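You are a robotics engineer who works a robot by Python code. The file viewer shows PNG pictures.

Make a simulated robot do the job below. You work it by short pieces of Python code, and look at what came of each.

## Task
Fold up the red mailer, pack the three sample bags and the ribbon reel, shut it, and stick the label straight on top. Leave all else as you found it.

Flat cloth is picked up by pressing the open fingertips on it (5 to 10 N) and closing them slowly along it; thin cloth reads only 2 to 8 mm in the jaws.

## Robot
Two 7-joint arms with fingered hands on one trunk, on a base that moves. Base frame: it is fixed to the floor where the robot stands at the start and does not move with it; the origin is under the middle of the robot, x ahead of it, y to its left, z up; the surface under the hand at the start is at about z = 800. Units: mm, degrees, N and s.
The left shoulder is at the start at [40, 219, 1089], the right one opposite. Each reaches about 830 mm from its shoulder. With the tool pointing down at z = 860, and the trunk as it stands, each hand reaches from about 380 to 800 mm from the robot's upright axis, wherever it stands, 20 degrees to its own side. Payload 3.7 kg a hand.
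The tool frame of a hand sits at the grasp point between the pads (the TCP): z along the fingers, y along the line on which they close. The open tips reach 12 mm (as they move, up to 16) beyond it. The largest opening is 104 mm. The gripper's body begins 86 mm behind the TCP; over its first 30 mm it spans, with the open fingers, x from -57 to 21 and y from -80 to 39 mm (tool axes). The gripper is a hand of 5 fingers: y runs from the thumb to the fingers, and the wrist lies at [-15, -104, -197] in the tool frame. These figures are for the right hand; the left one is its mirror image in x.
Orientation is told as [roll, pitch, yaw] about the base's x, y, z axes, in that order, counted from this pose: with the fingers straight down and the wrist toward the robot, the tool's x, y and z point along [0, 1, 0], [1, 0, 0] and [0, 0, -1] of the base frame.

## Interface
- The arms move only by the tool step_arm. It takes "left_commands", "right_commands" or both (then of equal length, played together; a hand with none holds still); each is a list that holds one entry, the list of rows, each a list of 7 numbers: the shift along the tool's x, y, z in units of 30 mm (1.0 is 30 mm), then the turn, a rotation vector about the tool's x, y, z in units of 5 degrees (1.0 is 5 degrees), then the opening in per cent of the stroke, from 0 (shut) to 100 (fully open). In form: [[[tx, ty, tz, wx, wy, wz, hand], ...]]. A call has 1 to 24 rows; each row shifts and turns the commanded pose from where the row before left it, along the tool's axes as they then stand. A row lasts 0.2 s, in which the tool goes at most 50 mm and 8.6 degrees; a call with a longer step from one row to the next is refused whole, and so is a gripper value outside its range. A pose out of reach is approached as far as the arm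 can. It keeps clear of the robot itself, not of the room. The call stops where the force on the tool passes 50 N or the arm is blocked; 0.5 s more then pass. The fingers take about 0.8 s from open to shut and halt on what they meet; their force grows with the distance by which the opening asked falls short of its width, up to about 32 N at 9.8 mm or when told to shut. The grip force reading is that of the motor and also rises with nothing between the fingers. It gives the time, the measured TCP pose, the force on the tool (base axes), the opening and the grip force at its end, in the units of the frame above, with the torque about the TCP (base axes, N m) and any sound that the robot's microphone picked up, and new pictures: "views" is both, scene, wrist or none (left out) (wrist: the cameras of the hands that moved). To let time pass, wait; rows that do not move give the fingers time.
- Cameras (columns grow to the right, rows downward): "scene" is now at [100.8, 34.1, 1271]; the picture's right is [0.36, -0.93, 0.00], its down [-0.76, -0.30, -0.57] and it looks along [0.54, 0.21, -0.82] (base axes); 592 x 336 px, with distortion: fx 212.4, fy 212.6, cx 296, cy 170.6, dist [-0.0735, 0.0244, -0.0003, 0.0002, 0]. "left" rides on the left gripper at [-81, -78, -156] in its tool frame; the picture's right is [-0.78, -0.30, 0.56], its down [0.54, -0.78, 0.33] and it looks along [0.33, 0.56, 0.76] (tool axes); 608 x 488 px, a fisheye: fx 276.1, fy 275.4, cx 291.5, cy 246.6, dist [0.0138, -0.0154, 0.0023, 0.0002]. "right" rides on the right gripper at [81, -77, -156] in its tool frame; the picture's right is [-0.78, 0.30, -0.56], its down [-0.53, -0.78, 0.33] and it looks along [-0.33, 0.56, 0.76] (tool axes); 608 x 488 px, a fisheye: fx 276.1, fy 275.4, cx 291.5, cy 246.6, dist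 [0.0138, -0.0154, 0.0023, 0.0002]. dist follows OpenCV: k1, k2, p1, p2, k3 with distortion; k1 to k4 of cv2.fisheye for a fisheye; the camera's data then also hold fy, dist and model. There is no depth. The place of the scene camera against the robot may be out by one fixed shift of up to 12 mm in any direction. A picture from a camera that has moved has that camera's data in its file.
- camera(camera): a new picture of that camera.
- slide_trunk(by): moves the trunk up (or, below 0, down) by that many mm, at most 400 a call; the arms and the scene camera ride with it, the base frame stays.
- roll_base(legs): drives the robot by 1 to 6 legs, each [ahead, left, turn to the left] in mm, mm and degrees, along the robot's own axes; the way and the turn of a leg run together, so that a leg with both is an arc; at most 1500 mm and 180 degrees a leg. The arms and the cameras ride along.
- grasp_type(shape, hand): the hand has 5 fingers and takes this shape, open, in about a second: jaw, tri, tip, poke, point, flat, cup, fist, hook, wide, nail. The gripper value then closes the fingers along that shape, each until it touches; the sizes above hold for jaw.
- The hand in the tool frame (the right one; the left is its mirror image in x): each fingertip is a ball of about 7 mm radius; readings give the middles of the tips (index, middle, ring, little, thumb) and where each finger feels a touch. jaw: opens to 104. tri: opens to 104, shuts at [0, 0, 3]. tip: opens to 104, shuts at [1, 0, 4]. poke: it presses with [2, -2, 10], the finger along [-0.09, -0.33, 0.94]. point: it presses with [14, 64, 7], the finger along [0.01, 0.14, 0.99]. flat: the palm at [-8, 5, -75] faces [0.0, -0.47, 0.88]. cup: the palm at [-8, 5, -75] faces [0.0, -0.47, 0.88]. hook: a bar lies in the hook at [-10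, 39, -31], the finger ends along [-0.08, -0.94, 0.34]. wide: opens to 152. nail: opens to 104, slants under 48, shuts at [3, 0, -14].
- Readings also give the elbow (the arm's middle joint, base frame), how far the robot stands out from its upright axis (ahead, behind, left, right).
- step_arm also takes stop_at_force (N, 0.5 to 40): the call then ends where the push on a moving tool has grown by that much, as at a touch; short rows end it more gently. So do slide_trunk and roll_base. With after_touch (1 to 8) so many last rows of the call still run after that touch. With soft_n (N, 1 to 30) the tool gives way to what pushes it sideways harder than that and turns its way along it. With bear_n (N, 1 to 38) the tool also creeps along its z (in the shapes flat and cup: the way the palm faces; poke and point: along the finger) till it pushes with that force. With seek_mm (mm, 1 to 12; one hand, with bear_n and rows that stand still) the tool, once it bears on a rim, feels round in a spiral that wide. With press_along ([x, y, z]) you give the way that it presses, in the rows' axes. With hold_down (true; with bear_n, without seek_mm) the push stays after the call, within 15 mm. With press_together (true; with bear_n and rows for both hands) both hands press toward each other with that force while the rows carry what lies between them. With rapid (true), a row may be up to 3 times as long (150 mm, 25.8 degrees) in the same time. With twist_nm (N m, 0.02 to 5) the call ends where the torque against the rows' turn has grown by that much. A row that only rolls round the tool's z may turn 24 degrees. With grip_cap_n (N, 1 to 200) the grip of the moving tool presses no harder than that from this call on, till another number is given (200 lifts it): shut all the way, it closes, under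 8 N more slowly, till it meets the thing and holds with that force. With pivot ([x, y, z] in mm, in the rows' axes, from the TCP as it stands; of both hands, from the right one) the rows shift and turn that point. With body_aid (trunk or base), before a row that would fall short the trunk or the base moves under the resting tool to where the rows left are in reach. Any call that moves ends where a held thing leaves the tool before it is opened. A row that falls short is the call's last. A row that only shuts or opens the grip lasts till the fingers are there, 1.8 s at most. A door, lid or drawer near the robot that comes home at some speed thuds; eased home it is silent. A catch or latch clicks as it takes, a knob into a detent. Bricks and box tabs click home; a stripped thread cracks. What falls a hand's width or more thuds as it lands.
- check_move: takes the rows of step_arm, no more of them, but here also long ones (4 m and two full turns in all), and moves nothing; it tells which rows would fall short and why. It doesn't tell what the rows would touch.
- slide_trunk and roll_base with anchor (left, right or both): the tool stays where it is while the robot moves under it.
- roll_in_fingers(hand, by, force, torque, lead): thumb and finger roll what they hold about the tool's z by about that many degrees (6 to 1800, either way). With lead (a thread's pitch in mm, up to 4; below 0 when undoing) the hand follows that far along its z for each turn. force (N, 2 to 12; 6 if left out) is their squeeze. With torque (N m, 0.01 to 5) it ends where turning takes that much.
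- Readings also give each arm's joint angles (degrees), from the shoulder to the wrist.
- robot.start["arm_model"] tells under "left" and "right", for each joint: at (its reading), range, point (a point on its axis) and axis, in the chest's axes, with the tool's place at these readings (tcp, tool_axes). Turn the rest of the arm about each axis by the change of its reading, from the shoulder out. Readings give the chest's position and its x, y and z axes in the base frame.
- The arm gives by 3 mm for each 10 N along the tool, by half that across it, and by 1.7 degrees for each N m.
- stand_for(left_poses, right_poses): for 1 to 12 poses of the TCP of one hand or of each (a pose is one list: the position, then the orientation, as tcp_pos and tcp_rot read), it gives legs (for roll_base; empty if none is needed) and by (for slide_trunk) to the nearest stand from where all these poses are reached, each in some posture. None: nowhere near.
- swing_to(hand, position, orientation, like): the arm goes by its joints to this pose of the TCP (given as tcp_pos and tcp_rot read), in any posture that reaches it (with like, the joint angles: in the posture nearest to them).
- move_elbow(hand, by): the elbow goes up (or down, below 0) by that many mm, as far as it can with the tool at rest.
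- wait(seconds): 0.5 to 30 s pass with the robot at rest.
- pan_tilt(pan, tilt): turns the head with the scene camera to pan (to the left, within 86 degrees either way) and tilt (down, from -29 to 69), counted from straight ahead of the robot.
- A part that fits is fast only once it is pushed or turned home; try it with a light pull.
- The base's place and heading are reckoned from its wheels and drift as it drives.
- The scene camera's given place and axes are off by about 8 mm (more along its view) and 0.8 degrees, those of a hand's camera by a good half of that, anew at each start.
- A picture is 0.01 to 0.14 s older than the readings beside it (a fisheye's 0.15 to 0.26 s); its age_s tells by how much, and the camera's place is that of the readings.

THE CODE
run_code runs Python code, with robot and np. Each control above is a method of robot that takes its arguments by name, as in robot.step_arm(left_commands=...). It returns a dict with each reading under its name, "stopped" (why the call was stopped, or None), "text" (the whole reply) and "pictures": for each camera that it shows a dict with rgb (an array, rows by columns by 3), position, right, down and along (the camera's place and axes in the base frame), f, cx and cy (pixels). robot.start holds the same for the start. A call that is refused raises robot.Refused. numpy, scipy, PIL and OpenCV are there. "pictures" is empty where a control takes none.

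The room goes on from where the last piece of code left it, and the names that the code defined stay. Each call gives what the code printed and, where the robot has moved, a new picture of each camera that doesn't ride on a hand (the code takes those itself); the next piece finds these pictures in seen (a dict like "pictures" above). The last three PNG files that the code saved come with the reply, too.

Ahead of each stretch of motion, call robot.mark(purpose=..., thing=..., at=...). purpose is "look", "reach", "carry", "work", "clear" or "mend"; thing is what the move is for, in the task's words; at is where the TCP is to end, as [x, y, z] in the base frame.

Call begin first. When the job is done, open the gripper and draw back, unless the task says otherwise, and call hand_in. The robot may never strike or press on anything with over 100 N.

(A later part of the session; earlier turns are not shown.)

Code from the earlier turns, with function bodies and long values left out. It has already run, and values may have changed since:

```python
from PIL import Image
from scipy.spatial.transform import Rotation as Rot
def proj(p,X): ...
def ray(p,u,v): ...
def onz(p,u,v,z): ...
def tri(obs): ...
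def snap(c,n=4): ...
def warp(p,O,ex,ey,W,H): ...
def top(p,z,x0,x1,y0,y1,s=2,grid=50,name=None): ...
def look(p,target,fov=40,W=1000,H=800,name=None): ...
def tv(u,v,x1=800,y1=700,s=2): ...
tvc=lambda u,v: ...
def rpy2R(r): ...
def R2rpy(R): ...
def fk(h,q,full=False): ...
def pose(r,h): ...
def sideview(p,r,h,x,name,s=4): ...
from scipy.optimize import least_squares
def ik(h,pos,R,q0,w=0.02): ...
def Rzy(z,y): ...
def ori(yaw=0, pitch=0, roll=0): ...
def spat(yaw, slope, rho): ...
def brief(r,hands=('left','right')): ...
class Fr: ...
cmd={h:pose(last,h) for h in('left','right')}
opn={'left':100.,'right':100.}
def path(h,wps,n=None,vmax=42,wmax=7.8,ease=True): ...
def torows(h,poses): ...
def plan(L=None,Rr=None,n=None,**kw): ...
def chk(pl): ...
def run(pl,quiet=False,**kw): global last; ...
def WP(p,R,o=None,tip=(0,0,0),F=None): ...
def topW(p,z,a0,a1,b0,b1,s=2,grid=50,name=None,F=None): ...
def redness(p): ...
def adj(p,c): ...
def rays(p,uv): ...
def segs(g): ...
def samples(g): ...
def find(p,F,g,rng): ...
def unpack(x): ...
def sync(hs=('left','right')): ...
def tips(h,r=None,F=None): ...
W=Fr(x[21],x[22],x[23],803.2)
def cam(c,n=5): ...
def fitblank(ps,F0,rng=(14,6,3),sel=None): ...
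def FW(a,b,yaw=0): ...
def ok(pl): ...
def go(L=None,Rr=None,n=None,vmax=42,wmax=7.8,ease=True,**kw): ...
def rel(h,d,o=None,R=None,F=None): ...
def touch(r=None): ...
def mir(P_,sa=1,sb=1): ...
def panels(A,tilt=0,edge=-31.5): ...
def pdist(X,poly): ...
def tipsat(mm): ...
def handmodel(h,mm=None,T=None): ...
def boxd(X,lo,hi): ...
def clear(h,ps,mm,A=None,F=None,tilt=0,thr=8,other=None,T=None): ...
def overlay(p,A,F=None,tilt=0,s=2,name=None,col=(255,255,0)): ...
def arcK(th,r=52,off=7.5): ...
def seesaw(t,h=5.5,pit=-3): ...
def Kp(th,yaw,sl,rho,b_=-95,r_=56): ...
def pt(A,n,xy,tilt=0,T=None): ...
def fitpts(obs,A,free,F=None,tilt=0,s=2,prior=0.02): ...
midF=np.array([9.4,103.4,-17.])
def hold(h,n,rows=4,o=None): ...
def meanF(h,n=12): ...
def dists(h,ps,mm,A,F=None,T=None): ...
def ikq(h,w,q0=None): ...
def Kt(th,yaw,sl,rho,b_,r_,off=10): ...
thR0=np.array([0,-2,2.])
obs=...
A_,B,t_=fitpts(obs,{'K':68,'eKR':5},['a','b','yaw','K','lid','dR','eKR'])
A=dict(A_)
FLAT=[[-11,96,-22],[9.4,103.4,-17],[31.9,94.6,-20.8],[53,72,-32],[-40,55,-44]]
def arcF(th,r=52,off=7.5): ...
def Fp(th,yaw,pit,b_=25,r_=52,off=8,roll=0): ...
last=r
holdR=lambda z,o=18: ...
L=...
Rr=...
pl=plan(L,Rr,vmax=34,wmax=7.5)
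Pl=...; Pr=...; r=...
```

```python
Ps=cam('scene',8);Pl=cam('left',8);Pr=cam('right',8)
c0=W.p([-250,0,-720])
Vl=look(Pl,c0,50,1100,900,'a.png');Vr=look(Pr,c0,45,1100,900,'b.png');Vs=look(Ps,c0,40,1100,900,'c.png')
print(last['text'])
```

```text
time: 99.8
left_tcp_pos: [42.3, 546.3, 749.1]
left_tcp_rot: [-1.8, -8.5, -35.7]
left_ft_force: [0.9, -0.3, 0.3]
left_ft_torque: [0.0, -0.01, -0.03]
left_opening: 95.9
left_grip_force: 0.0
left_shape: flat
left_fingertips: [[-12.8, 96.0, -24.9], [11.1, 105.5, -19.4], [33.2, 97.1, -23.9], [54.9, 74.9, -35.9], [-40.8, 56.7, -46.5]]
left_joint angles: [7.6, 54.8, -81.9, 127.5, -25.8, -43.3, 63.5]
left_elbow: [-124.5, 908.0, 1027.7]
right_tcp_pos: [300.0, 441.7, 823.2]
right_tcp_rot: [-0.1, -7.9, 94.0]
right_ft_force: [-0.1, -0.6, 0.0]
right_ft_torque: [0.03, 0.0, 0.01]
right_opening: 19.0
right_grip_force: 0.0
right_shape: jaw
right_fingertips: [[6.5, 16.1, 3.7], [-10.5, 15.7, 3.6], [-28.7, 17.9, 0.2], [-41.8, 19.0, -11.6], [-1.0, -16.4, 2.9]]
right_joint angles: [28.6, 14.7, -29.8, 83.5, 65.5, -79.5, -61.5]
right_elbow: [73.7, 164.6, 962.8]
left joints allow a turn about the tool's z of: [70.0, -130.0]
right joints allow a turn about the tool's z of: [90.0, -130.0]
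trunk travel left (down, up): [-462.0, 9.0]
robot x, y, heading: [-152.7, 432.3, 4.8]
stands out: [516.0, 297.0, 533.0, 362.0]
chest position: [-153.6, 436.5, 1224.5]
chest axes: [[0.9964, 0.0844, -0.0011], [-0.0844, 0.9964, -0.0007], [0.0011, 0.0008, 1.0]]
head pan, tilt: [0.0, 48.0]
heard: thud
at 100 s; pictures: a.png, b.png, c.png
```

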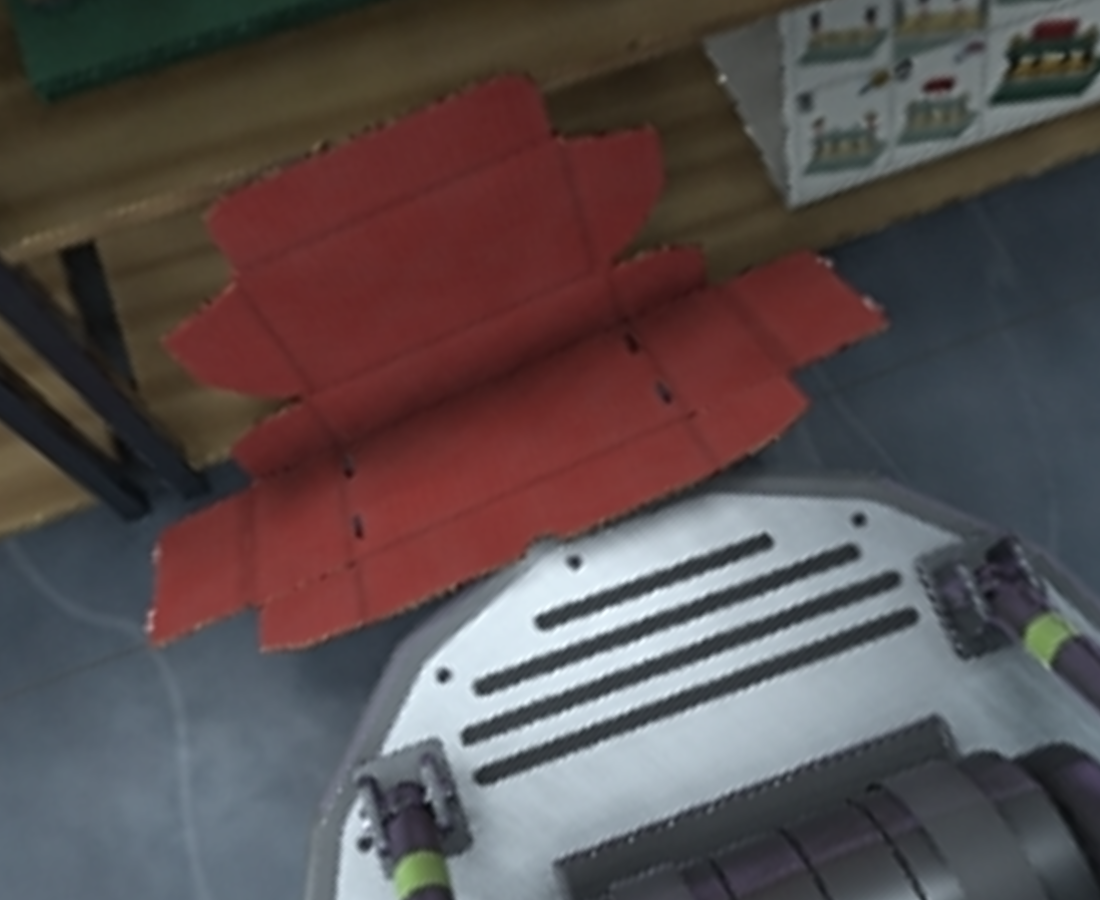

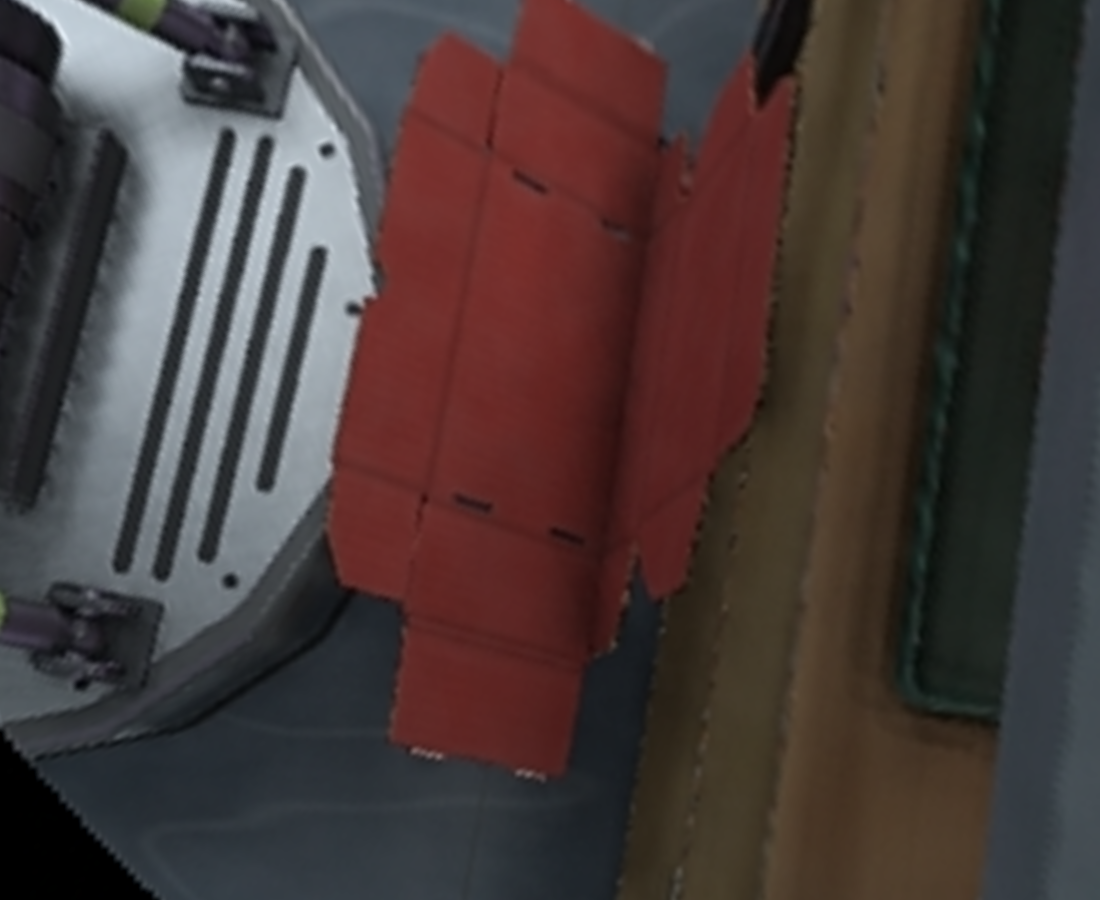

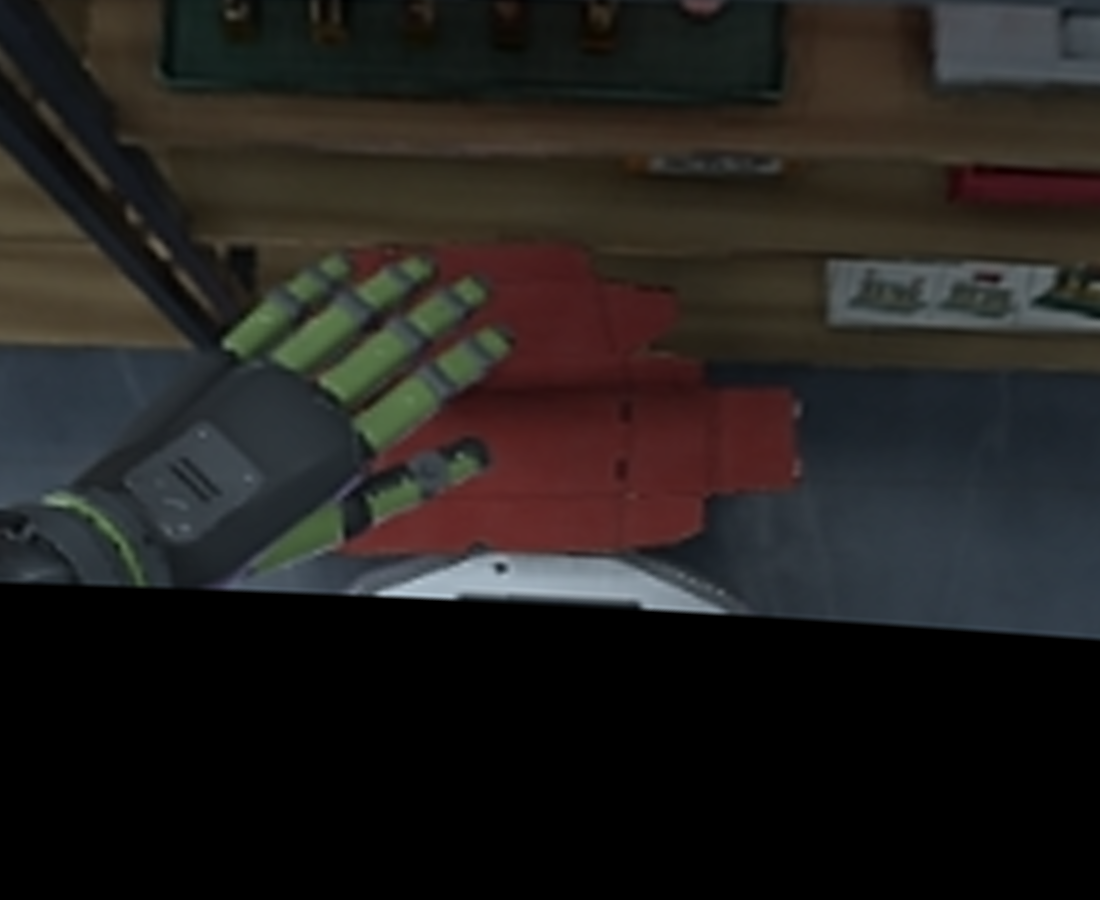

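```python
class Fr6:
    def __init__(s,v): s.v=np.array(v,float);s.o=W.p(s.v[:3]);s.R=W.R@Rot.from_euler('xyz',s.v[3:],degrees=True).as_matrix();s.yaw=W.yaw+s.v[5]
    def p(s,v): return s.o+np.asarray(v,float)@s.R.T
    def inv(s,X): return (np.asarray(X,float)-s.o)@s.R
def fit6(obs,A,free,v0,s=1,prior=0.02):
    x0=np.r_[v0,[A.get(k,0) for k in free]]
    def get(x): A2=dict(A);A2.update({k:float(v) for k,v in zip(free,x[6:])});return A2,Fr6(x[:6])
    def f(x):
        A2,F2=get(x);T=panels(A2)[1]
        return np.r_[np.concatenate([proj(p,F2.p(pt(A2,n,xy,T=T)))-((np.array([u,v])+.5)/s-.5) for p,n,xy,u,v in obs]),(x-x0)*prior]
    r_=least_squares(f,x0,loss='soft_l1',f_scale=2);print(np.round(r_.x,1),free,'res',np.round(np.linalg.norm(r_.fun[:2*len(obs)].reshape(-1,2),axis=1),1));return get(r_.x)
obs=[(Vl,'iL',(-61,239),152,645),(Vl,'iL',(61,239),160,535),(Vl,'iR',(61,-239),812,251),(Vl,'iR',(-61,-239),888,324),(Vl,'base',(35,101.5),349,465),(Vl,'base',(-35,101.5),358,525),(Vl,'base',(35,-101.5),631,343),(Vl,'base',(-35,-101.5),664,393),(Vl,'lid',(259,-97.5),560,137),(Vl,'lid',(259,97.5),236,274),(Vl,'dL',(233,152),163,342),(Vl,'dR',(233,-152),655,124),(Vl,'tuck',(313,-84),520,77),(Vl,'tuck',(313,84),209,212),(Vl,'eFR',(-111.5,-167),808,403),(Vl,'eFL',(-111.5,167),261,650),
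(Vr,'iR',(-61,-239),390,741),(Vr,'iR',(61,-239),565,776),(Vr,'iL',(61,239),667,62),(Vr,'base',(35,101.5),615,228),(Vr,'base',(-35,101.5),530,182),(Vr,'base',(35,-101.5),568,536),(Vr,'base',(-35,-101.5),473,502),(Vr,'eFR',(-111.5,-167),342,585),(Vr,'eFL',(-111.5,167),447,32),(Vr,'tuck',(313,-84),757,405),(Vr,'dR',(233,-152),684,580),
(Vs,'iR',(61,-239),795,390),(Vs,'iR',(-61,-239),795,488),(Vs,'base',(35,-101.5),625,411),(Vs,'base',(-35,-101.5),621,469),(Vs,'dR',(233,-152),675,292),(Vs,'tuck',(313,-84),578,248)]
Af,Ff=fit6(obs,A,['K','lid','F','tuck'],[-280,20,-770,0,20,0])
for n,poly in panels(Af)[0].items():
    if n in('tuck','lid','F','base','iL','iR'): print(n,np.round(W.inv(Ff.p(poly))+[0,0,803]).astype(int).tolist())
def line3(pa,a1,a2,pb,b1,b2):
    out=[]
    nb=np.cross(ray(pb,*b1),ray(pb,*b2))
    for a in(a1,a2):
        d=ray(pa,*a);t=(pb['position']-pa['position'])@nb/(d@nb);out.append(np.round(W.inv(pa['position']+t*d)+[0,0,803]))
    return out
print('bottom shelf',line3(Vs,(750,368),(1100,372),Vr,(618,890),(662,610)))
print('2nd shelf',line3(Vs,(620,253),(1100,258),Vr,(672,890),(745,480)))
print('3rd shelf',line3(Vs,(200,146),(1100,150),Vr,(768,890),(880,90)))
print('leg foot',np.round(W.inv(onz(Vl,197,497,0))),np.round(W.inv(onz(Vl,137,517,0))))
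```

```text
[-259.3   38.7 -618.7   -9.4   37.9   -4.4  102.4   20.     5.8   -2.6] ['K', 'lid', 'F', 'tuck'] res [ 1.6  6.8 10.1  2.9  2.1  1.9  2.2  2.8  2.8  7.8  3.   4.2  5.   1.3
  2.1  4.5  0.9  0.3  1.2  4.5  5.   3.   2.4  3.8  0.9 10.1 10.2  6.
  6.4  3.6  4.4  5.2  2.1]
base [[-309, -65, 239], [-205, -73, 157], [-210, 142, 129], [-315, 150, 211]]
F [[-310, -62, 238], [-355, -57, 282], [-360, 151, 254], [-315, 147, 211]]
lid [[-178, -54, 212], [-165, -37, 339], [-170, 156, 314], [-183, 139, 186]]
tuck [[-165, -33, 339], [-159, -27, 379], [-158, -20, 389], [-157, -6, 392], [-161, 140, 373], [-162, 153, 367], [-164, 157, 355], [-170, 152, 315]]
iL [[-315, 218, 200], [-214, 211, 122], [-218, 272, 115], [-314, 279, 190]]
iR [[-306, -134, 246], [-205, -141, 167], [-206, -202, 177], [-302, -195, 252]]
bottom shelf [array([-151., -189.,   -3.]), array([-151., -517.,   12.])]
2nd shelf [array([-150.,  -48.,  353.]), array([-165., -373.,  413.])]
3rd shelf [array([-150.,  212.,  546.]), array([-154., -312.,  584.])]
leg foot [-159.  264. -803.] [-158.  312. -803.]
at 100 s; pictures: none, as the robot has not moved
```

```python
sync()
robot.mark(purpose="mend",thing="red mailer: pick it up from where it fell",at=[float(v) for v in W.p([-170,40,370-803])])
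Rr=[WP([-150,-45,70],ori(75,-10),35),WP([-275,10,150],ori(10,-20),50)]
L=[WP([-400,170,40],ori(-50,-5),100),WP([-400,330,190],ori(-65,0),100)]
r=go(L,Rr)
print(r['left_elbow'],r['right_elbow'],np.round(tips('left')),np.round(tips('right')))
r=robot.slide_trunk(by=-380,stop_at_force=15);last=r;brief(r);sync();print(r['text'][-420:])
Ps=cam('scene',6);Pl=cam('left',6);Pr=cam('right',6)
c0=W.p([-200,50,300-803])
Vl=look(Pl,c0,70,1100,900,'a.png');Vr=look(Pr,c0,90,1100,900,'b.png')
```

```text
CHECK: left hand would fall short: row 5, 6, 7, 8, 9, 10, 11, 12, 13 (row 5: joint 4 at its end (1 is at the shoulder); short by 17.0 mm and 1.0 degrees; another posture of the arm reaches the last pose; with body_aid the robot looks for a place from which the rows are in reach)
left fingertips at the last pose, as now bent (base frame): [[42.0, 695.0, 1018.0], [67.0, 698.0, 1013.0], [81.0, 717.0, 1018.0], [88.0, 748.0, 1029.0], [-4.0, 715.0, 1040.0]]
right fingertips at the last pose, as now bent (base frame): [[178.0, 486.0, 954.0], [183.0, 470.0, 954.0], [187.0, 453.0, 959.0], [189.0, 439.0, 970.0], [150.0, 471.0, 944.0]]
Traceback (most recent call last):
  File "code53", line 6, in <module>
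    r=go(L,Rr)
  File "code19", line 11, in go
    if not ok(pl): raise Exception('not in reach')
                   ^^^^^^^^^^^^^^^^^^^^^^^^^^^^^^^
Exception: not in reach
at 100 s; pictures: scene
```

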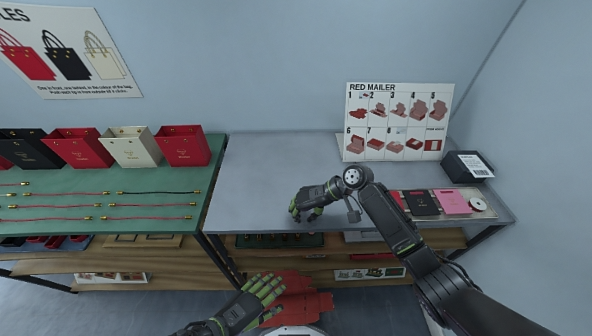

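```python
L=[WP([-370,220,10],ori(-48,-5),100),WP([-335,400,130],ori(-60,0),100)]
r=go(L,Rr)
print(np.round(W.inv(r['left_elbow'])),np.round(W.inv(r['right_elbow'])),np.round(tips('left')).tolist(),np.round(tips('right')).tolist())
assert tips('left')[:,0].max()<-225 and tips('right')[:,0].max()<-215
r=robot.slide_trunk(by=-380);last=r;brief(r);sync();print(r['text'][-320:])
Ps=cam('scene',6);Pl=cam('left',6);Pr=cam('right',6)
c0=W.p([-200,50,300-803])
Vl=look(Pl,c0,70,1100,900,'a.png');Vr=look(Pr,c0,90,1100,900,'b.png')
```

```text
left W [-335.5  401.1  129.7] err [-0.5  1.1 -0.3] 0.6 F [0.2 0.1 0.3] open 95.9 grip 0.0
right W [-273.4    7.3  150.1] err [ 1.6 -2.7  0.1] 0.1 F [ 0.9 -0.4  0.2] open 51.2 grip 0.1
time: 103.7 | left joints allow a turn about the tool's z of: [210.0, -70.0] | right joints allow a turn about the tool's z of: [0.0, -310.0]
[-519.  490.  583.] [-533. -235.  106.] [[-299.0, 312.0, 156.0], [-273.0, 315.0, 150.0], [-258.0, 334.0, 154.0], [-250.0, 364.0, 166.0], [-342.0, 332.0, 177.0]] [[-243.0, 19.0, 158.0], [-240.0, 2.0, 158.0], [-238.0, -15.0, 162.0], [-238.0, -29.0, 173.0], [-304.0, 2.0, 136.0]]
t 108.6 stopped None
  left pos [59.6, 860.4, 554.1] rot [-0.4, -0.5, -54.2] F [-0.3, 0.0, -0.7] open 95.9 grip 0.1
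  right pos [161.9, 474.7, 575.2] rot [0.0, -20.1, 15.9] F [0.2, 0.6, 0.2] open 51.2 grip 0.0

right_elbow: [-68.6, 211.7, 529.3]
trunk travel left (down, up): [-82.0, 389.0]
robot x, y, heading: [-152.7, 432.3, 4.8]
stands out: [373.0, 467.0, 567.0, 312.0]
chest position: [-155.5, 436.9, 844.0]
chest axes: [[0.9964, 0.0844, 0.0012], [-0.0844, 0.9964, -0.002], [-0.0013, 0.0019, 1.0]]
head pan, tilt: [0.0, 48.0]
at 109 s; pictures: scene, a.png, b.png
```

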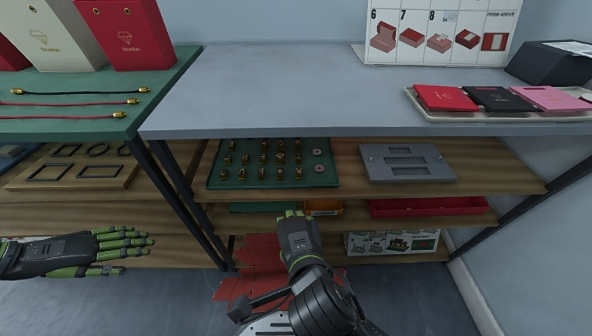

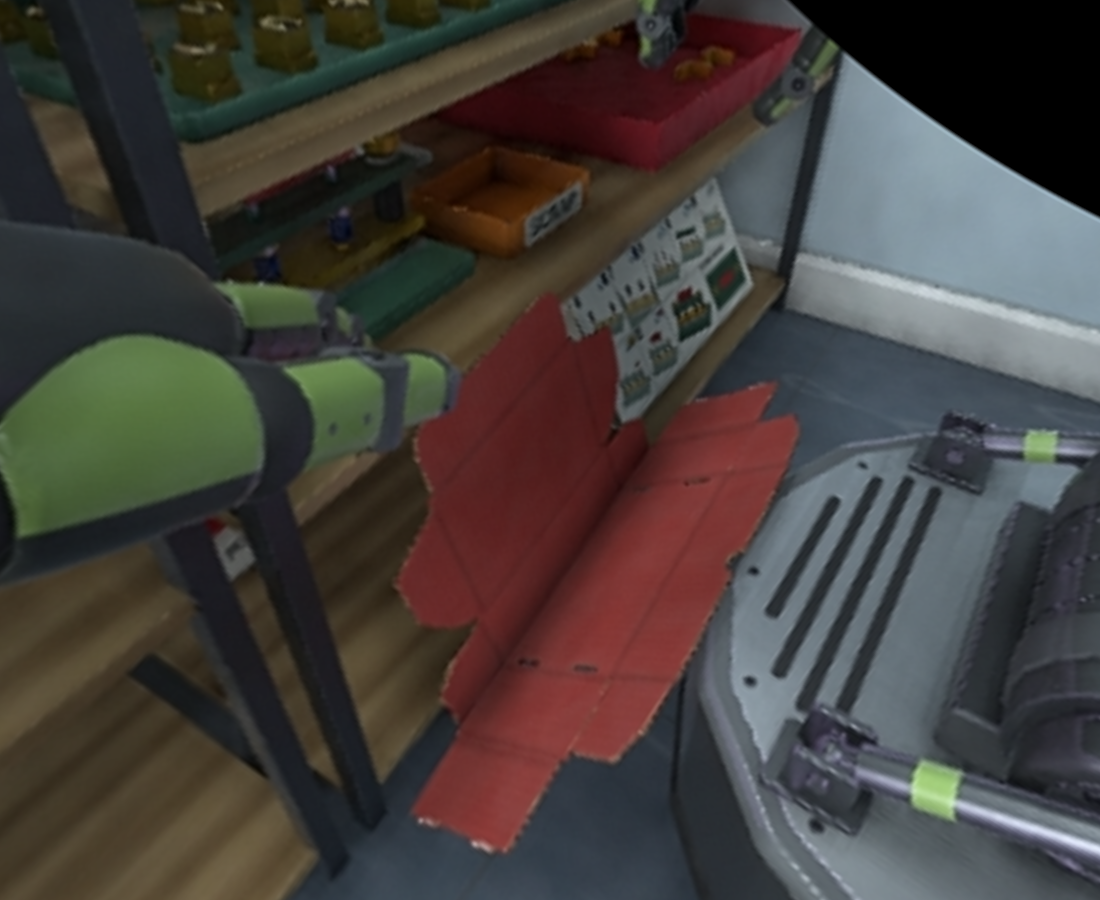

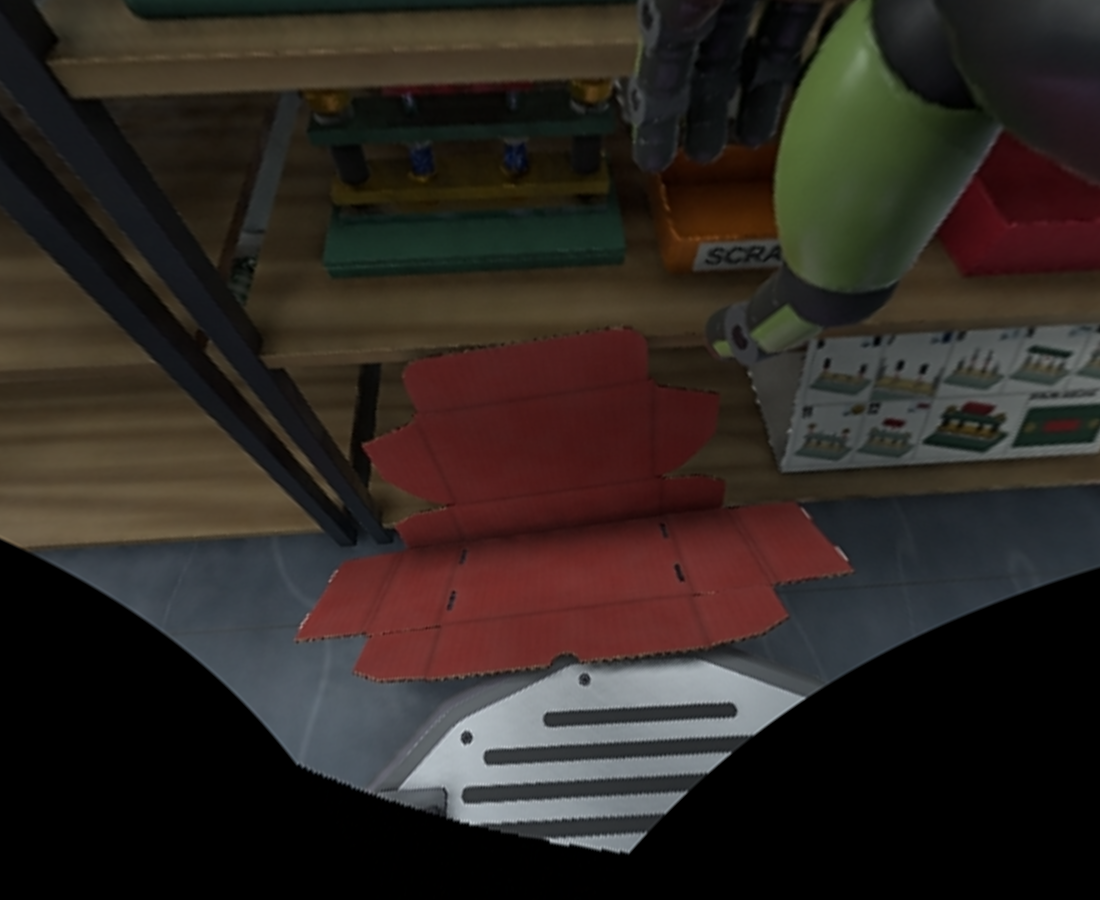

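```python
obs=[(Vl,'iL',(-61,239),504,853),(Vl,'iL',(61,239),413,814),(Vl,'iR',(61,-239),697,401),(Vl,'iR',(-61,-239),778,381),(Vl,'base',(35,101.5),529,662),(Vl,'base',(-35,101.5),586,668),(Vl,'base',(35,-101.5),644,488),(Vl,'base',(-35,-101.5),696,481),(Vl,'lid',(259,-97.5),572,341),(Vl,'lid',(259,97.5),430,490),(Vl,'dL',(233,152),397,586),(Vl,'dR',(233,-152),606,326),(Vl,'tuck',(313,-84),549,295),(Vl,'tuck',(313,84),417,432),(Vl,'eFR',(-111.5,-167),795,416),(Vl,'eFL',(-111.5,167),612,762),
(Vr,'iR',(-61,-239),853,572),(Vr,'iR',(61,-239),797,502),(Vr,'iL',(61,239),343,561),(Vr,'iL',(-61,239),296,641),(Vr,'base',(35,101.5),462,556),(Vr,'base',(-35,101.5),452,600),(Vr,'base',(35,-101.5),664,530),(Vr,'base',(-35,-101.5),679,573),(Vr,'eFR',(-111.5,-167),789,617),(Vr,'eFL',(-111.5,167),353,673),(Vr,'tuck',(313,-84),636,329),(Vr,'tuck',(313,84),408,364),(Vr,'dR',(233,-152),718,392),(Vr,'dL',(233,152),362,445),(Vr,'lid',(259,-97.5),655,380),(Vr,'lid',(259,97.5),414,413),(Vr,'eKR',(111.5,-167),724,479),(Vr,'eKL',(111.5,167),395,524),(Vr,'lid',(131,-97.5),654,477),(Vr,'lid',(131,97.5),452,505)]
Af,Ff=fit6(obs,Af,['K','lid','F','tuck','dR','dL'],Ff.v)
for n,poly in panels(Af)[0].items():
    if n in('tuck','lid','F','base','dR','iR'): print(n,np.round(W.inv(Ff.p(poly))+[0,0,803]).astype(int).tolist())
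def T3(o): X,e=tri(o);return np.round(W.inv(X)+[0,0,803]),np.round(e,1)
print('green plate front right bottom',T3([(Vl,474,274),(Vr,624,262)]))
print('scrap bin front-left bottom',T3([(Vl,520,255),(Vr,680,272)]))
print('red tray corner bottom',T3([(Vl,655,168),(Vr,968,275)]))
print('green tray 3rd shelf corner',T3([(Vl,186,140),(Vr,130,14)]))
print('card corner',T3([(Vl,622,424),(Vr,783,470)]))
def hitplane(p,u,v,a):
    d=W.R.T@ray(p,u,v);o=W.inv(p['position']);return np.round(o+d*(a-o[0])/d[0]+[0,0,803])
for a_ in(-150,-157): print(a_,[hitplane(Vr,*q,a_) for q in((300,352),(300,366),(900,322),(900,334),(300,58),(300,92))],[hitplane(Vl,*q,a_) for q in((700,165),(700,178),(400,97),(400,128))])
```

```text
[-261.3   41.2 -615.7   -9.2   39.1   -4.5  112.6    6.     3.1    1.6
   -1.9    1.5] ['K', 'lid', 'F', 'tuck', 'dR', 'dL'] res [ 0.3  3.7 15.8  0.2  2.8  1.9  4.6  2.6  3.1 13.2  2.1  0.3  3.8  1.2
  1.8  1.5  4.2  2.5  0.2  3.4  3.1  1.3  1.5  1.1  2.4  2.   1.6  0.8
  3.8  1.9  1.   2.5  4.6  0.5  1.4  4.9]
base [[-311, -63, 242], [-208, -71, 158], [-213, 145, 131], [-316, 153, 215]]
F [[-311, -59, 242], [-357, -55, 284], [-362, 153, 258], [-316, 149, 216]]
lid [[-190, -52, 217], [-166, -35, 343], [-171, 158, 319], [-195, 142, 192]]
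tuck [[-166, -31, 342], [-160, -26, 382], [-158, -18, 392], [-157, -5, 396], [-161, 142, 377], [-162, 154, 371], [-164, 159, 359], [-170, 154, 319]]
iR [[-307, -131, 249], [-208, -139, 168], [-209, -200, 178], [-303, -192, 255]]
dR [[-189, -51, 219], [-188, -65, 223], [-185, -81, 238], [-181, -92, 258], [-176, -99, 278], [-168, -93, 324], [-167, -38, 336], [-167, -36, 336]]
green plate front right bottom (array([-84., -17., 386.]), array([0.6, 0.6]))
scrap bin front-left bottom (array([-102.,  -57.,  390.]), array([0.5, 0.5]))
red tray corner bottom (array([-116., -279.,  389.]), array([1.7, 1.7]))
green tray 3rd shelf corner (array([-126.,  227.,  578.]), array([0.8, 0.8]))
card corner (array([-119., -251.,   73.]), array([4.6, 4.6]))
-150 [array([-150.,  228.,  379.]), array([-150.,  234.,  363.]), array([-150., -219.,  376.]), array([-150., -227.,  362.]), array([-150.,  154.,  569.]), array([-150.,  159.,  555.])] [array([-150., -310.,  390.]), array([-150., -314.,  375.]), array([-150.,  116.,  571.]), array([-150.,  119.,  556.])]
-157 [array([-157.,  224.,  387.]), array([-157.,  230.,  372.]), array([-157., -212.,  384.]), array([-157., -220.,  370.]), array([-157.,  151.,  572.]), array([-157.,  157.,  559.])] [array([-157., -292.,  398.]), array([-157., -296.,  383.]), array([-157.,  123.,  574.]), array([-157.,  126.,  559.])]
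at 109 s; pictures: none, as the robot has not moved
```

```python
def lidframe(A,F,xy):
    T=panels(A)[1];R,t=T['lid'];return F.p(R@np.array([xy[0],xy[1],-0.8])+t),F.R@R
pg,RL=lidframe(Af,Ff,(222,-88))
Rg=Rzy(RL[:,1]-0.14*RL[:,2],-RL[:,2]);print(np.round(W.inv(pg)+[0,0,803]),np.round(W.R.T@Rg,2))
def shelfclear(h,ps,mm,thr=25):
    N_,X,r=handmodel(h,mm);X=W.inv(ps[0]+X@ps[1].T)+[0,0,803.2];out=[]
    D={'s2':boxd(X,[-160,-800,368],[300,270,389]),'s3':boxd(X,[-160,-800,557],[300,270,578]),'s1':boxd(X,[-160,-800,50],[300,270,75]),'card':boxd(X,[-122,-650,75],[100,-245,370]),'top':boxd(X,[-163,-800,775],[300,270,802]),
       'robot':np.maximum(np.hypot(X[:,0]+592,X[:,1])-245,X[:,2]-270)}
    for n,d in D.items():
        d=d-r;i=d.argmin()
        if d[i]<thr: out.append(f'{n}:{N_[i]} {d[i]:.0f}')
    return ', '.join(out)
off=lambda d,R=None,o=50:(pg+W.R@np.array(d,float),Rg if R is None else R,o)
r=robot.slide_trunk(by=-72);last=r;sync();brief(r)
Rr=[WP([-262,-110,455-803],spat(55,48,5),50),off([-62,-112,50],W.R@spat(78,15,8)),off([-4,-88,-10]),off([0,-45,-6])]
pl=plan(None,Rr,vmax=32,wmax=7)
for p_ in pl['right']+[off([0,0,0])]: print(np.round(W.inv(p_[0])+[0,0,803]),shelfclear('right',p_,52),'|',clear('right',p_,52,Af,Ff,thr=20))
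print(ok(pl))
```

```text
[-173.  -31.  306.] [[ 0.19  0.98  0.11]
 [ 0.13 -0.14  0.98]
 [ 0.97 -0.17 -0.15]]
t 110.0 stopped None
  left pos [59.9, 860.4, 482.4] rot [-0.4, -0.5, -54.1] F [-0.1, 0.0, 0.2] open 95.9 grip 0.1
  right pos [160.6, 473.9, 502.4] rot [0.0, -20.1, 15.9] F [0.8, -0.3, 0.8] open 51.2 grip 0.0
[-276.   -0.  502.]  | 
[-276.  -14.  501.]  | 
[-276.  -28.  499.]  | 
[-275.  -41.  496.]  | 
[-274.  -53.  492.]  | 
[-273.  -65.  487.]  | 
[-271.  -76.  482.]  | 
[-269.  -85.  476.]  | 
[-267.  -94.  469.]  | 
[-265. -103.  463.]  | 
[-262. -110.  455.]  | 
[-260. -116.  447.]  | 
[-257. -123.  434.]  | 
[-254. -129.  419.]  | 
[-250. -134.  403.]  | 
[-246. -139.  385.]  | 
[-240. -142.  367.]  | 
[-231. -143.  349.] s2:idxP 21 | 
[-210. -139.  325.] s2:palm 22 | 
[-187. -130.  303.]  | 
[-177. -116.  296.]  | 
[-174.  -90.  297.]  | 
[-173.  -76.  300.]  | 
[-173.  -31.  306.]  | dR:palm 9
CHECK: right hand would fall short: row 4, 5, 6, 7 (row 4: joint 4 at its end (1 is at the shoulder); short by 13.0 mm and 6.0 degrees; another posture of the arm reaches the last pose; with body_aid the robot looks for a place from which the rows are in reach)
right fingertips at the last pose, as now bent (base frame): [[306.0, 407.0, 298.0], [303.0, 405.0, 282.0], [300.0, 398.0, 266.0], [300.0, 384.0, 254.0], [239.0, 408.0, 304.0]]
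False
at 110 s; pictures: scene
```

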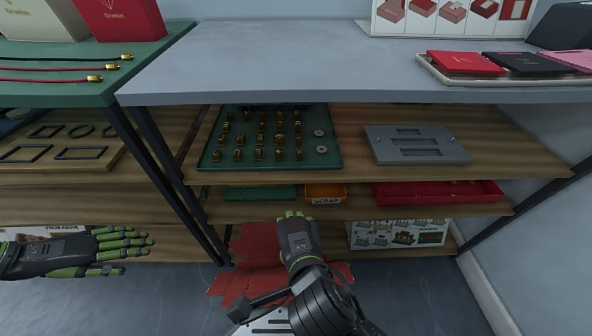

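```python
Rr=[WP([-255,-30,425-803],ori(25,-28,12),50),WP([-245,-105,375-803],spat(58,42,0),50),off([-52,-115,30],W.R@spat(80,13,8)),off([-4,-88,-10]),off([0,-50,-6])]
pl=plan(None,Rr,vmax=32,wmax=7)
print([(shelfclear('right',p_,52,18),clear('right',p_,52,Af,Ff,thr=20)) for p_ in pl['right']])
if ok(pl):
    r=run(pl);print(np.round(W.inv(r['right_elbow'])+[0,0,803]))
    Pl=cam('left');Pr=cam('right');overlay(Pr,Af,Ff,name='a.png');overlay(Pl,Af,Ff,name='b.png')
```

```text
[('', ''), ('', ''), ('', ''), ('', ''), ('', ''), ('', ''), ('', ''), ('', ''), ('', ''), ('', ''), ('', ''), ('', ''), ('', ''), ('', ''), ('', ''), ('', ''), ('', ''), ('', ''), ('', ''), ('', ''), ('', ''), ('', ''), ('', ''), ('', ''), ('', ''), ('', '')]
right W [-175.2 -118.3 -507.7] err [ 1.8  0.6 -0.3] 0.2 F [ 0.4  0.2 -0.8] open 51.1 grip 0.0
time: 116.1 | right joints allow a turn about the tool's z of: [60.0, -50.0]
right W [-170.6  -79.7 -503.3] err [2.4 0.9 0.1] 0.2 F [-0.2  0.2 -0.4] open 51.1 grip 0.0
time: 117.0 | right joints allow a turn about the tool's z of: [70.0, -50.0]
[-484. -396.  515.]
at 117 s; pictures: scene, a.png, b.png
```

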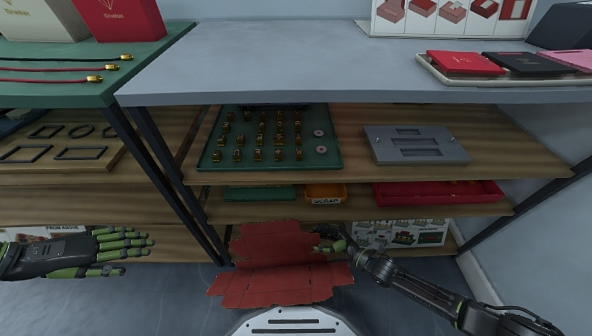

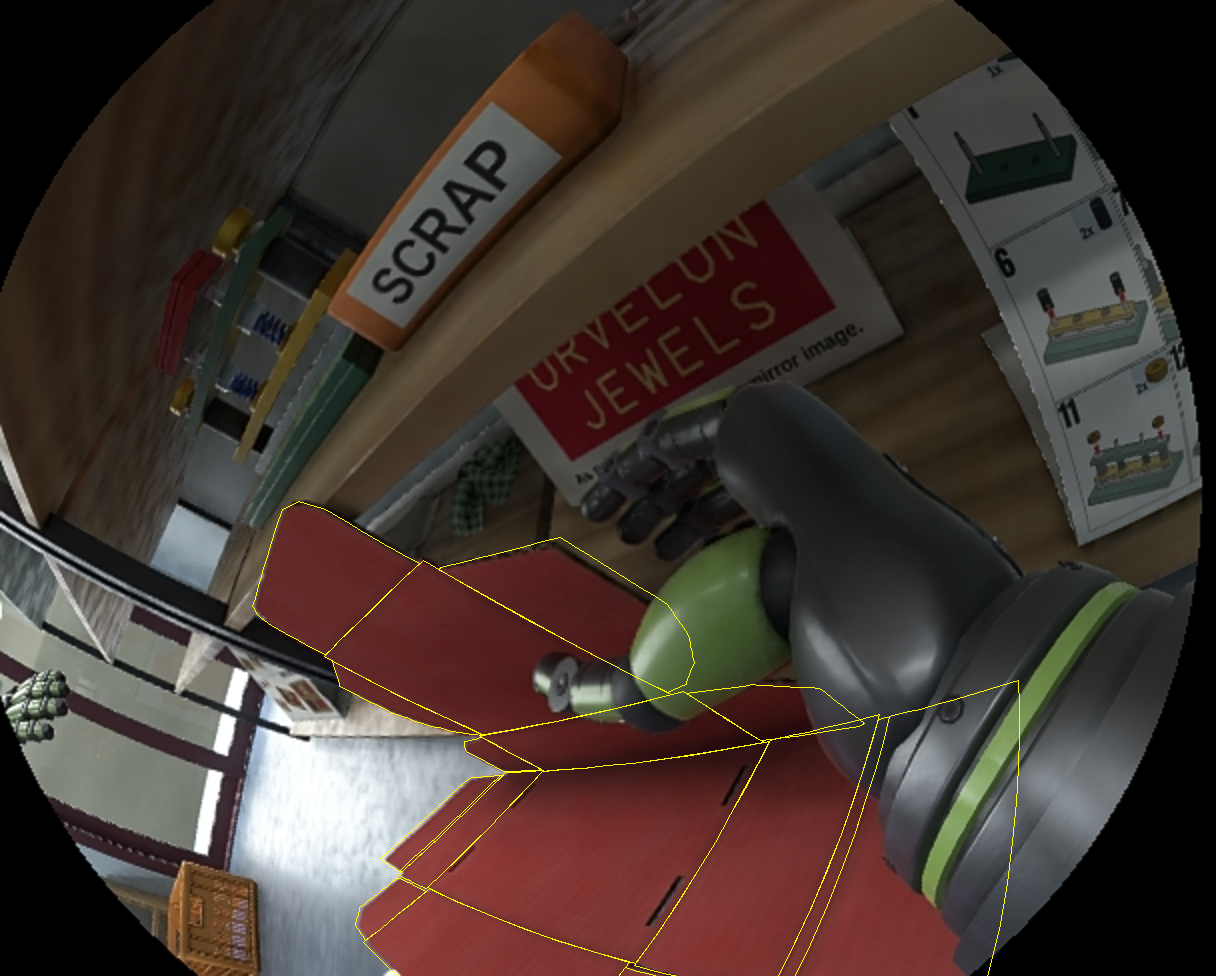

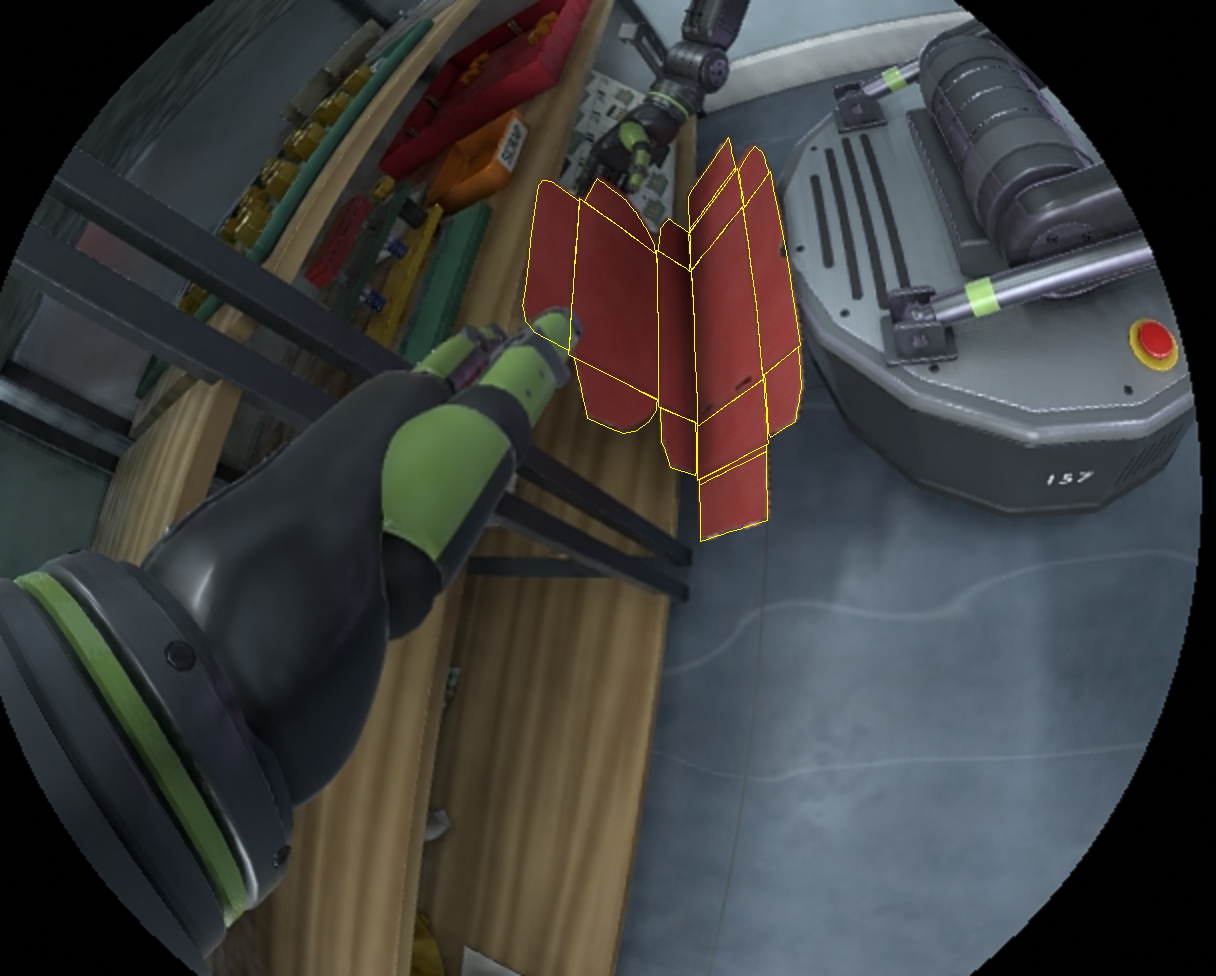

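```python
sync(['right'])
w=off([1,0,0],o=40)
pl={'right':path('right',[w],n=5)+[(w[0],w[1],20),(w[0],w[1],0)]}
r=run(pl);print(r['right_fingertips'],r.get('right_touch'))
Pl=cam('left');Pr=cam('right');overlay(Pr,Af,Ff,name='a.png');overlay(Pl,Af,Ff,name='b.png');
```

```text
right W [-175.7  -30.1 -497.7] err [-3.7  0.5 -0.3] 0.4 F [-1.   0.  -0.4] open 0.0 grip 31.8
time: 120.7 | left_mean force: [-0.2, 0.11, -0.13] | right_mean force: [0.07, 0.03, -0.14] | right_touch: [[6.3, 1.4, 3.5], [-10.0, 0.7, 3.2], [-27.2, 1.5, -1.8], [-43.5, 0.9, -11.9], [0.5, -1.6, 2.2]] | right joints allow a turn about the tool's z of: [60.0, -60.0]
[[6.3, 6.0, 3.7], [-10.8, 6.5, 2.8], [-26.5, 6.1, -1.4], [-43.0, 5.4, -12.4], [1.4, -6.3, 2.0]] [[6.3, 1.4, 3.5], [-10.0, 0.7, 3.2], [-27.2, 1.5, -1.8], [-43.5, 0.9, -11.9], [0.5, -1.6, 2.2]]
at 121 s; pictures: scene, a.png, b.png
```

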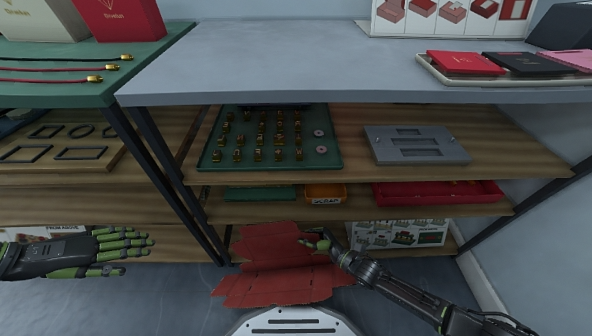

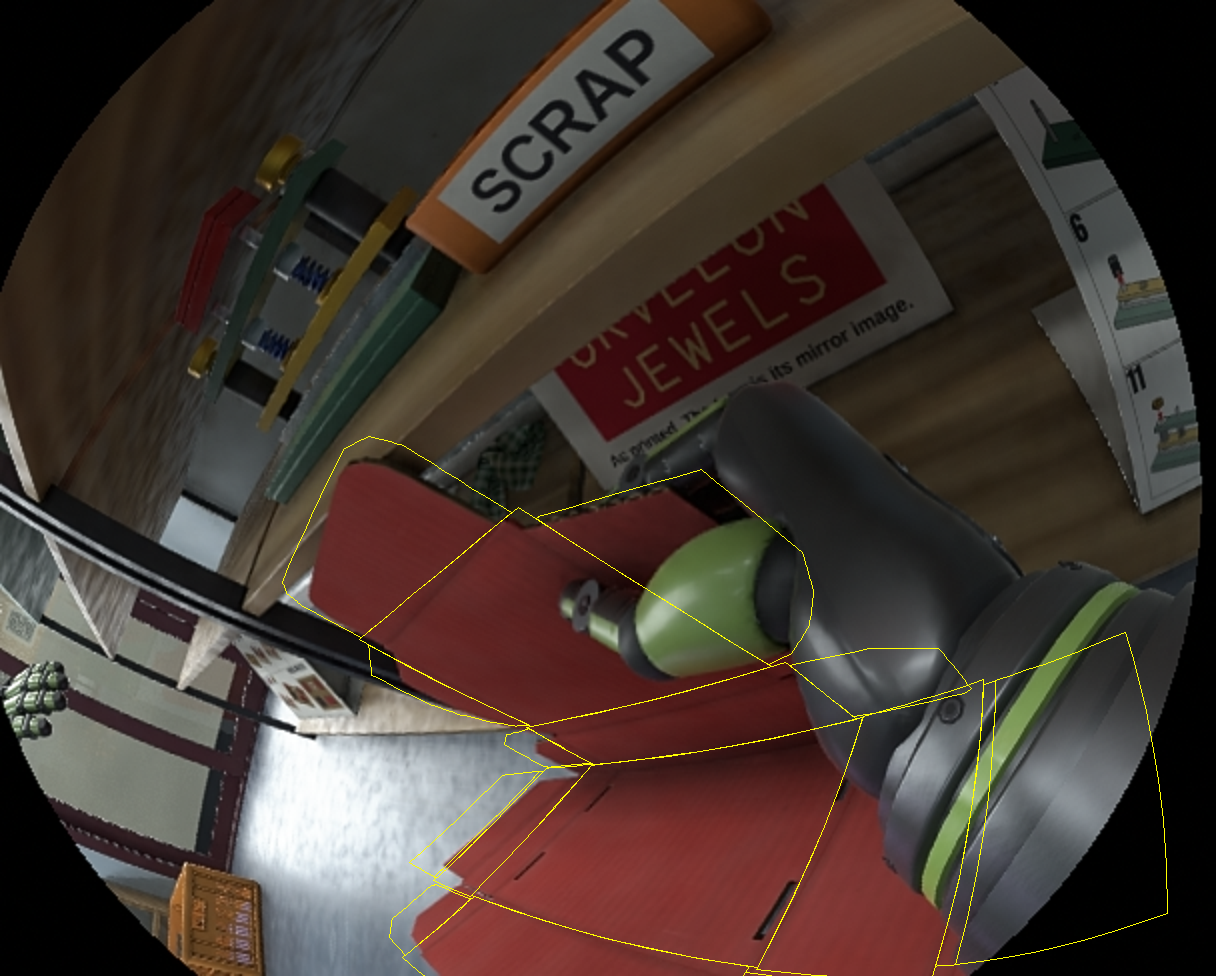

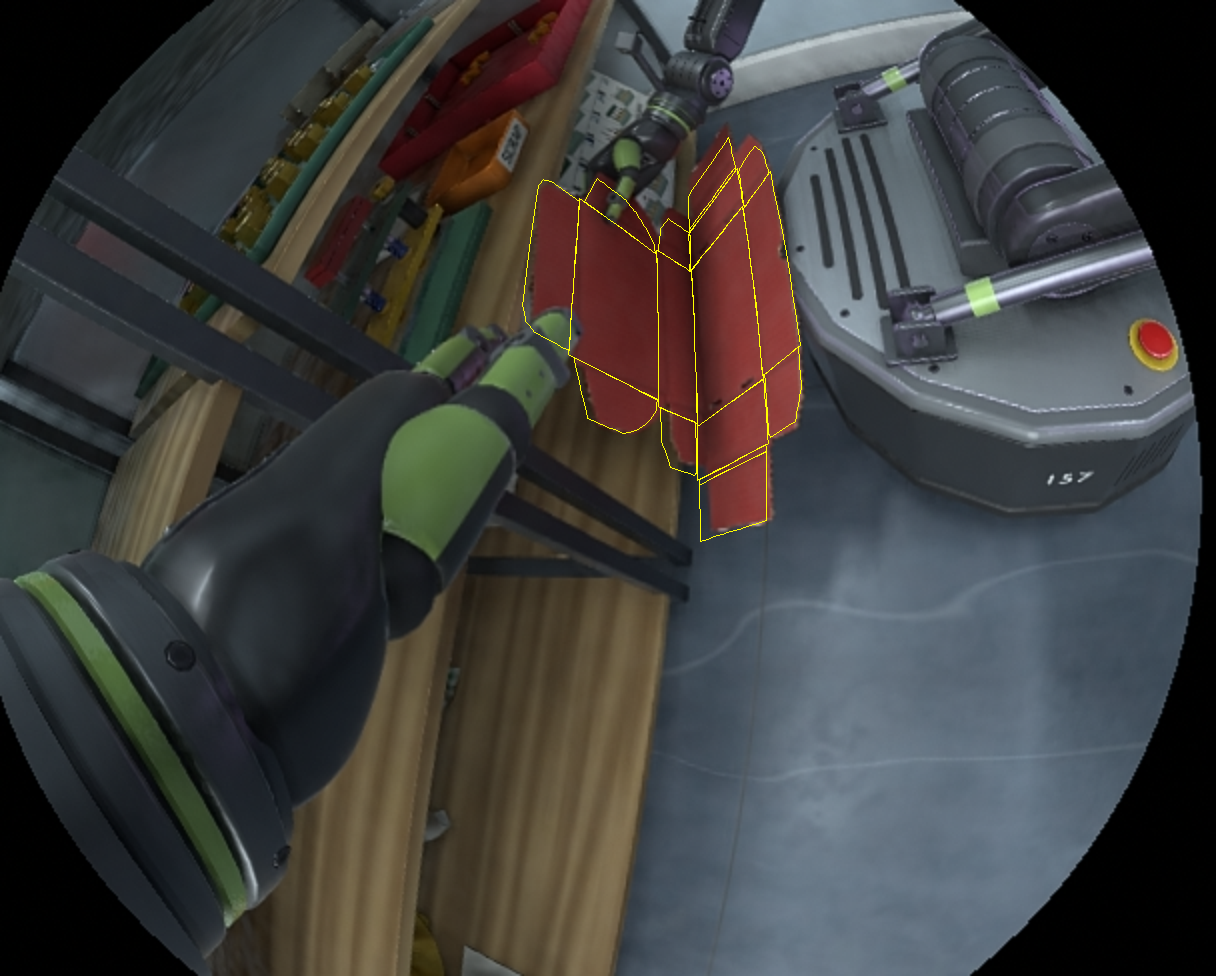

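```python
sync(['right']);opn['right']=0
Rlev=Rot.from_rotvec(W.R[:,0]*np.radians(6)).as_matrix()@cmd['right'][1]
Rr=[rel('right',[-35,0,14],0),rel('right',[-62,0,45],0),rel('right',[-64,0,130],0,Rlev)]
pl=plan(None,Rr,vmax=16)
print([shelfclear('right',p_,0,22) for p_ in pl['right']])
if ok(pl):
    r=run(pl);print(r['right_fingertips'],r['right_ft_torque'])
    Pl=cam('left');Pr=cam('right');Ps=cam('scene');Image.fromarray(Pl['rgb']).resize((1216,976)).save('a.png');Image.fromarray(Pr['rgb']).resize((1216,976)).save('b.png')
```

```text
['', '', '', '', '', '', '', '', '', '', '', '', '', '']
right W [-235.3  -31.  -368.3] err [ 4.4 -0.9 -0.6] 0.4 F [ 0.9  0.  -0.9] open 0.0 grip 31.9
time: 123.9 | right_touch: [[5.2, 2.2, 4.0], [-9.8, 0.4, 3.7], [-27.2, 0.0, -0.9], [-42.7, -2.1, -11.9], [0.9, -2.3, 2.2]] | right joints allow a turn about the tool's z of: [190.0, -360.0]
[[6.3, 6.0, 3.7], [-10.4, 6.6, 3.5], [-27.3, 5.0, -1.6], [-42.3, 2.8, -13.0], [1.4, -6.3, 2.0]] [-0.01, -0.07, -0.04]
at 124 s; pictures: scene, a.png, b.png
```

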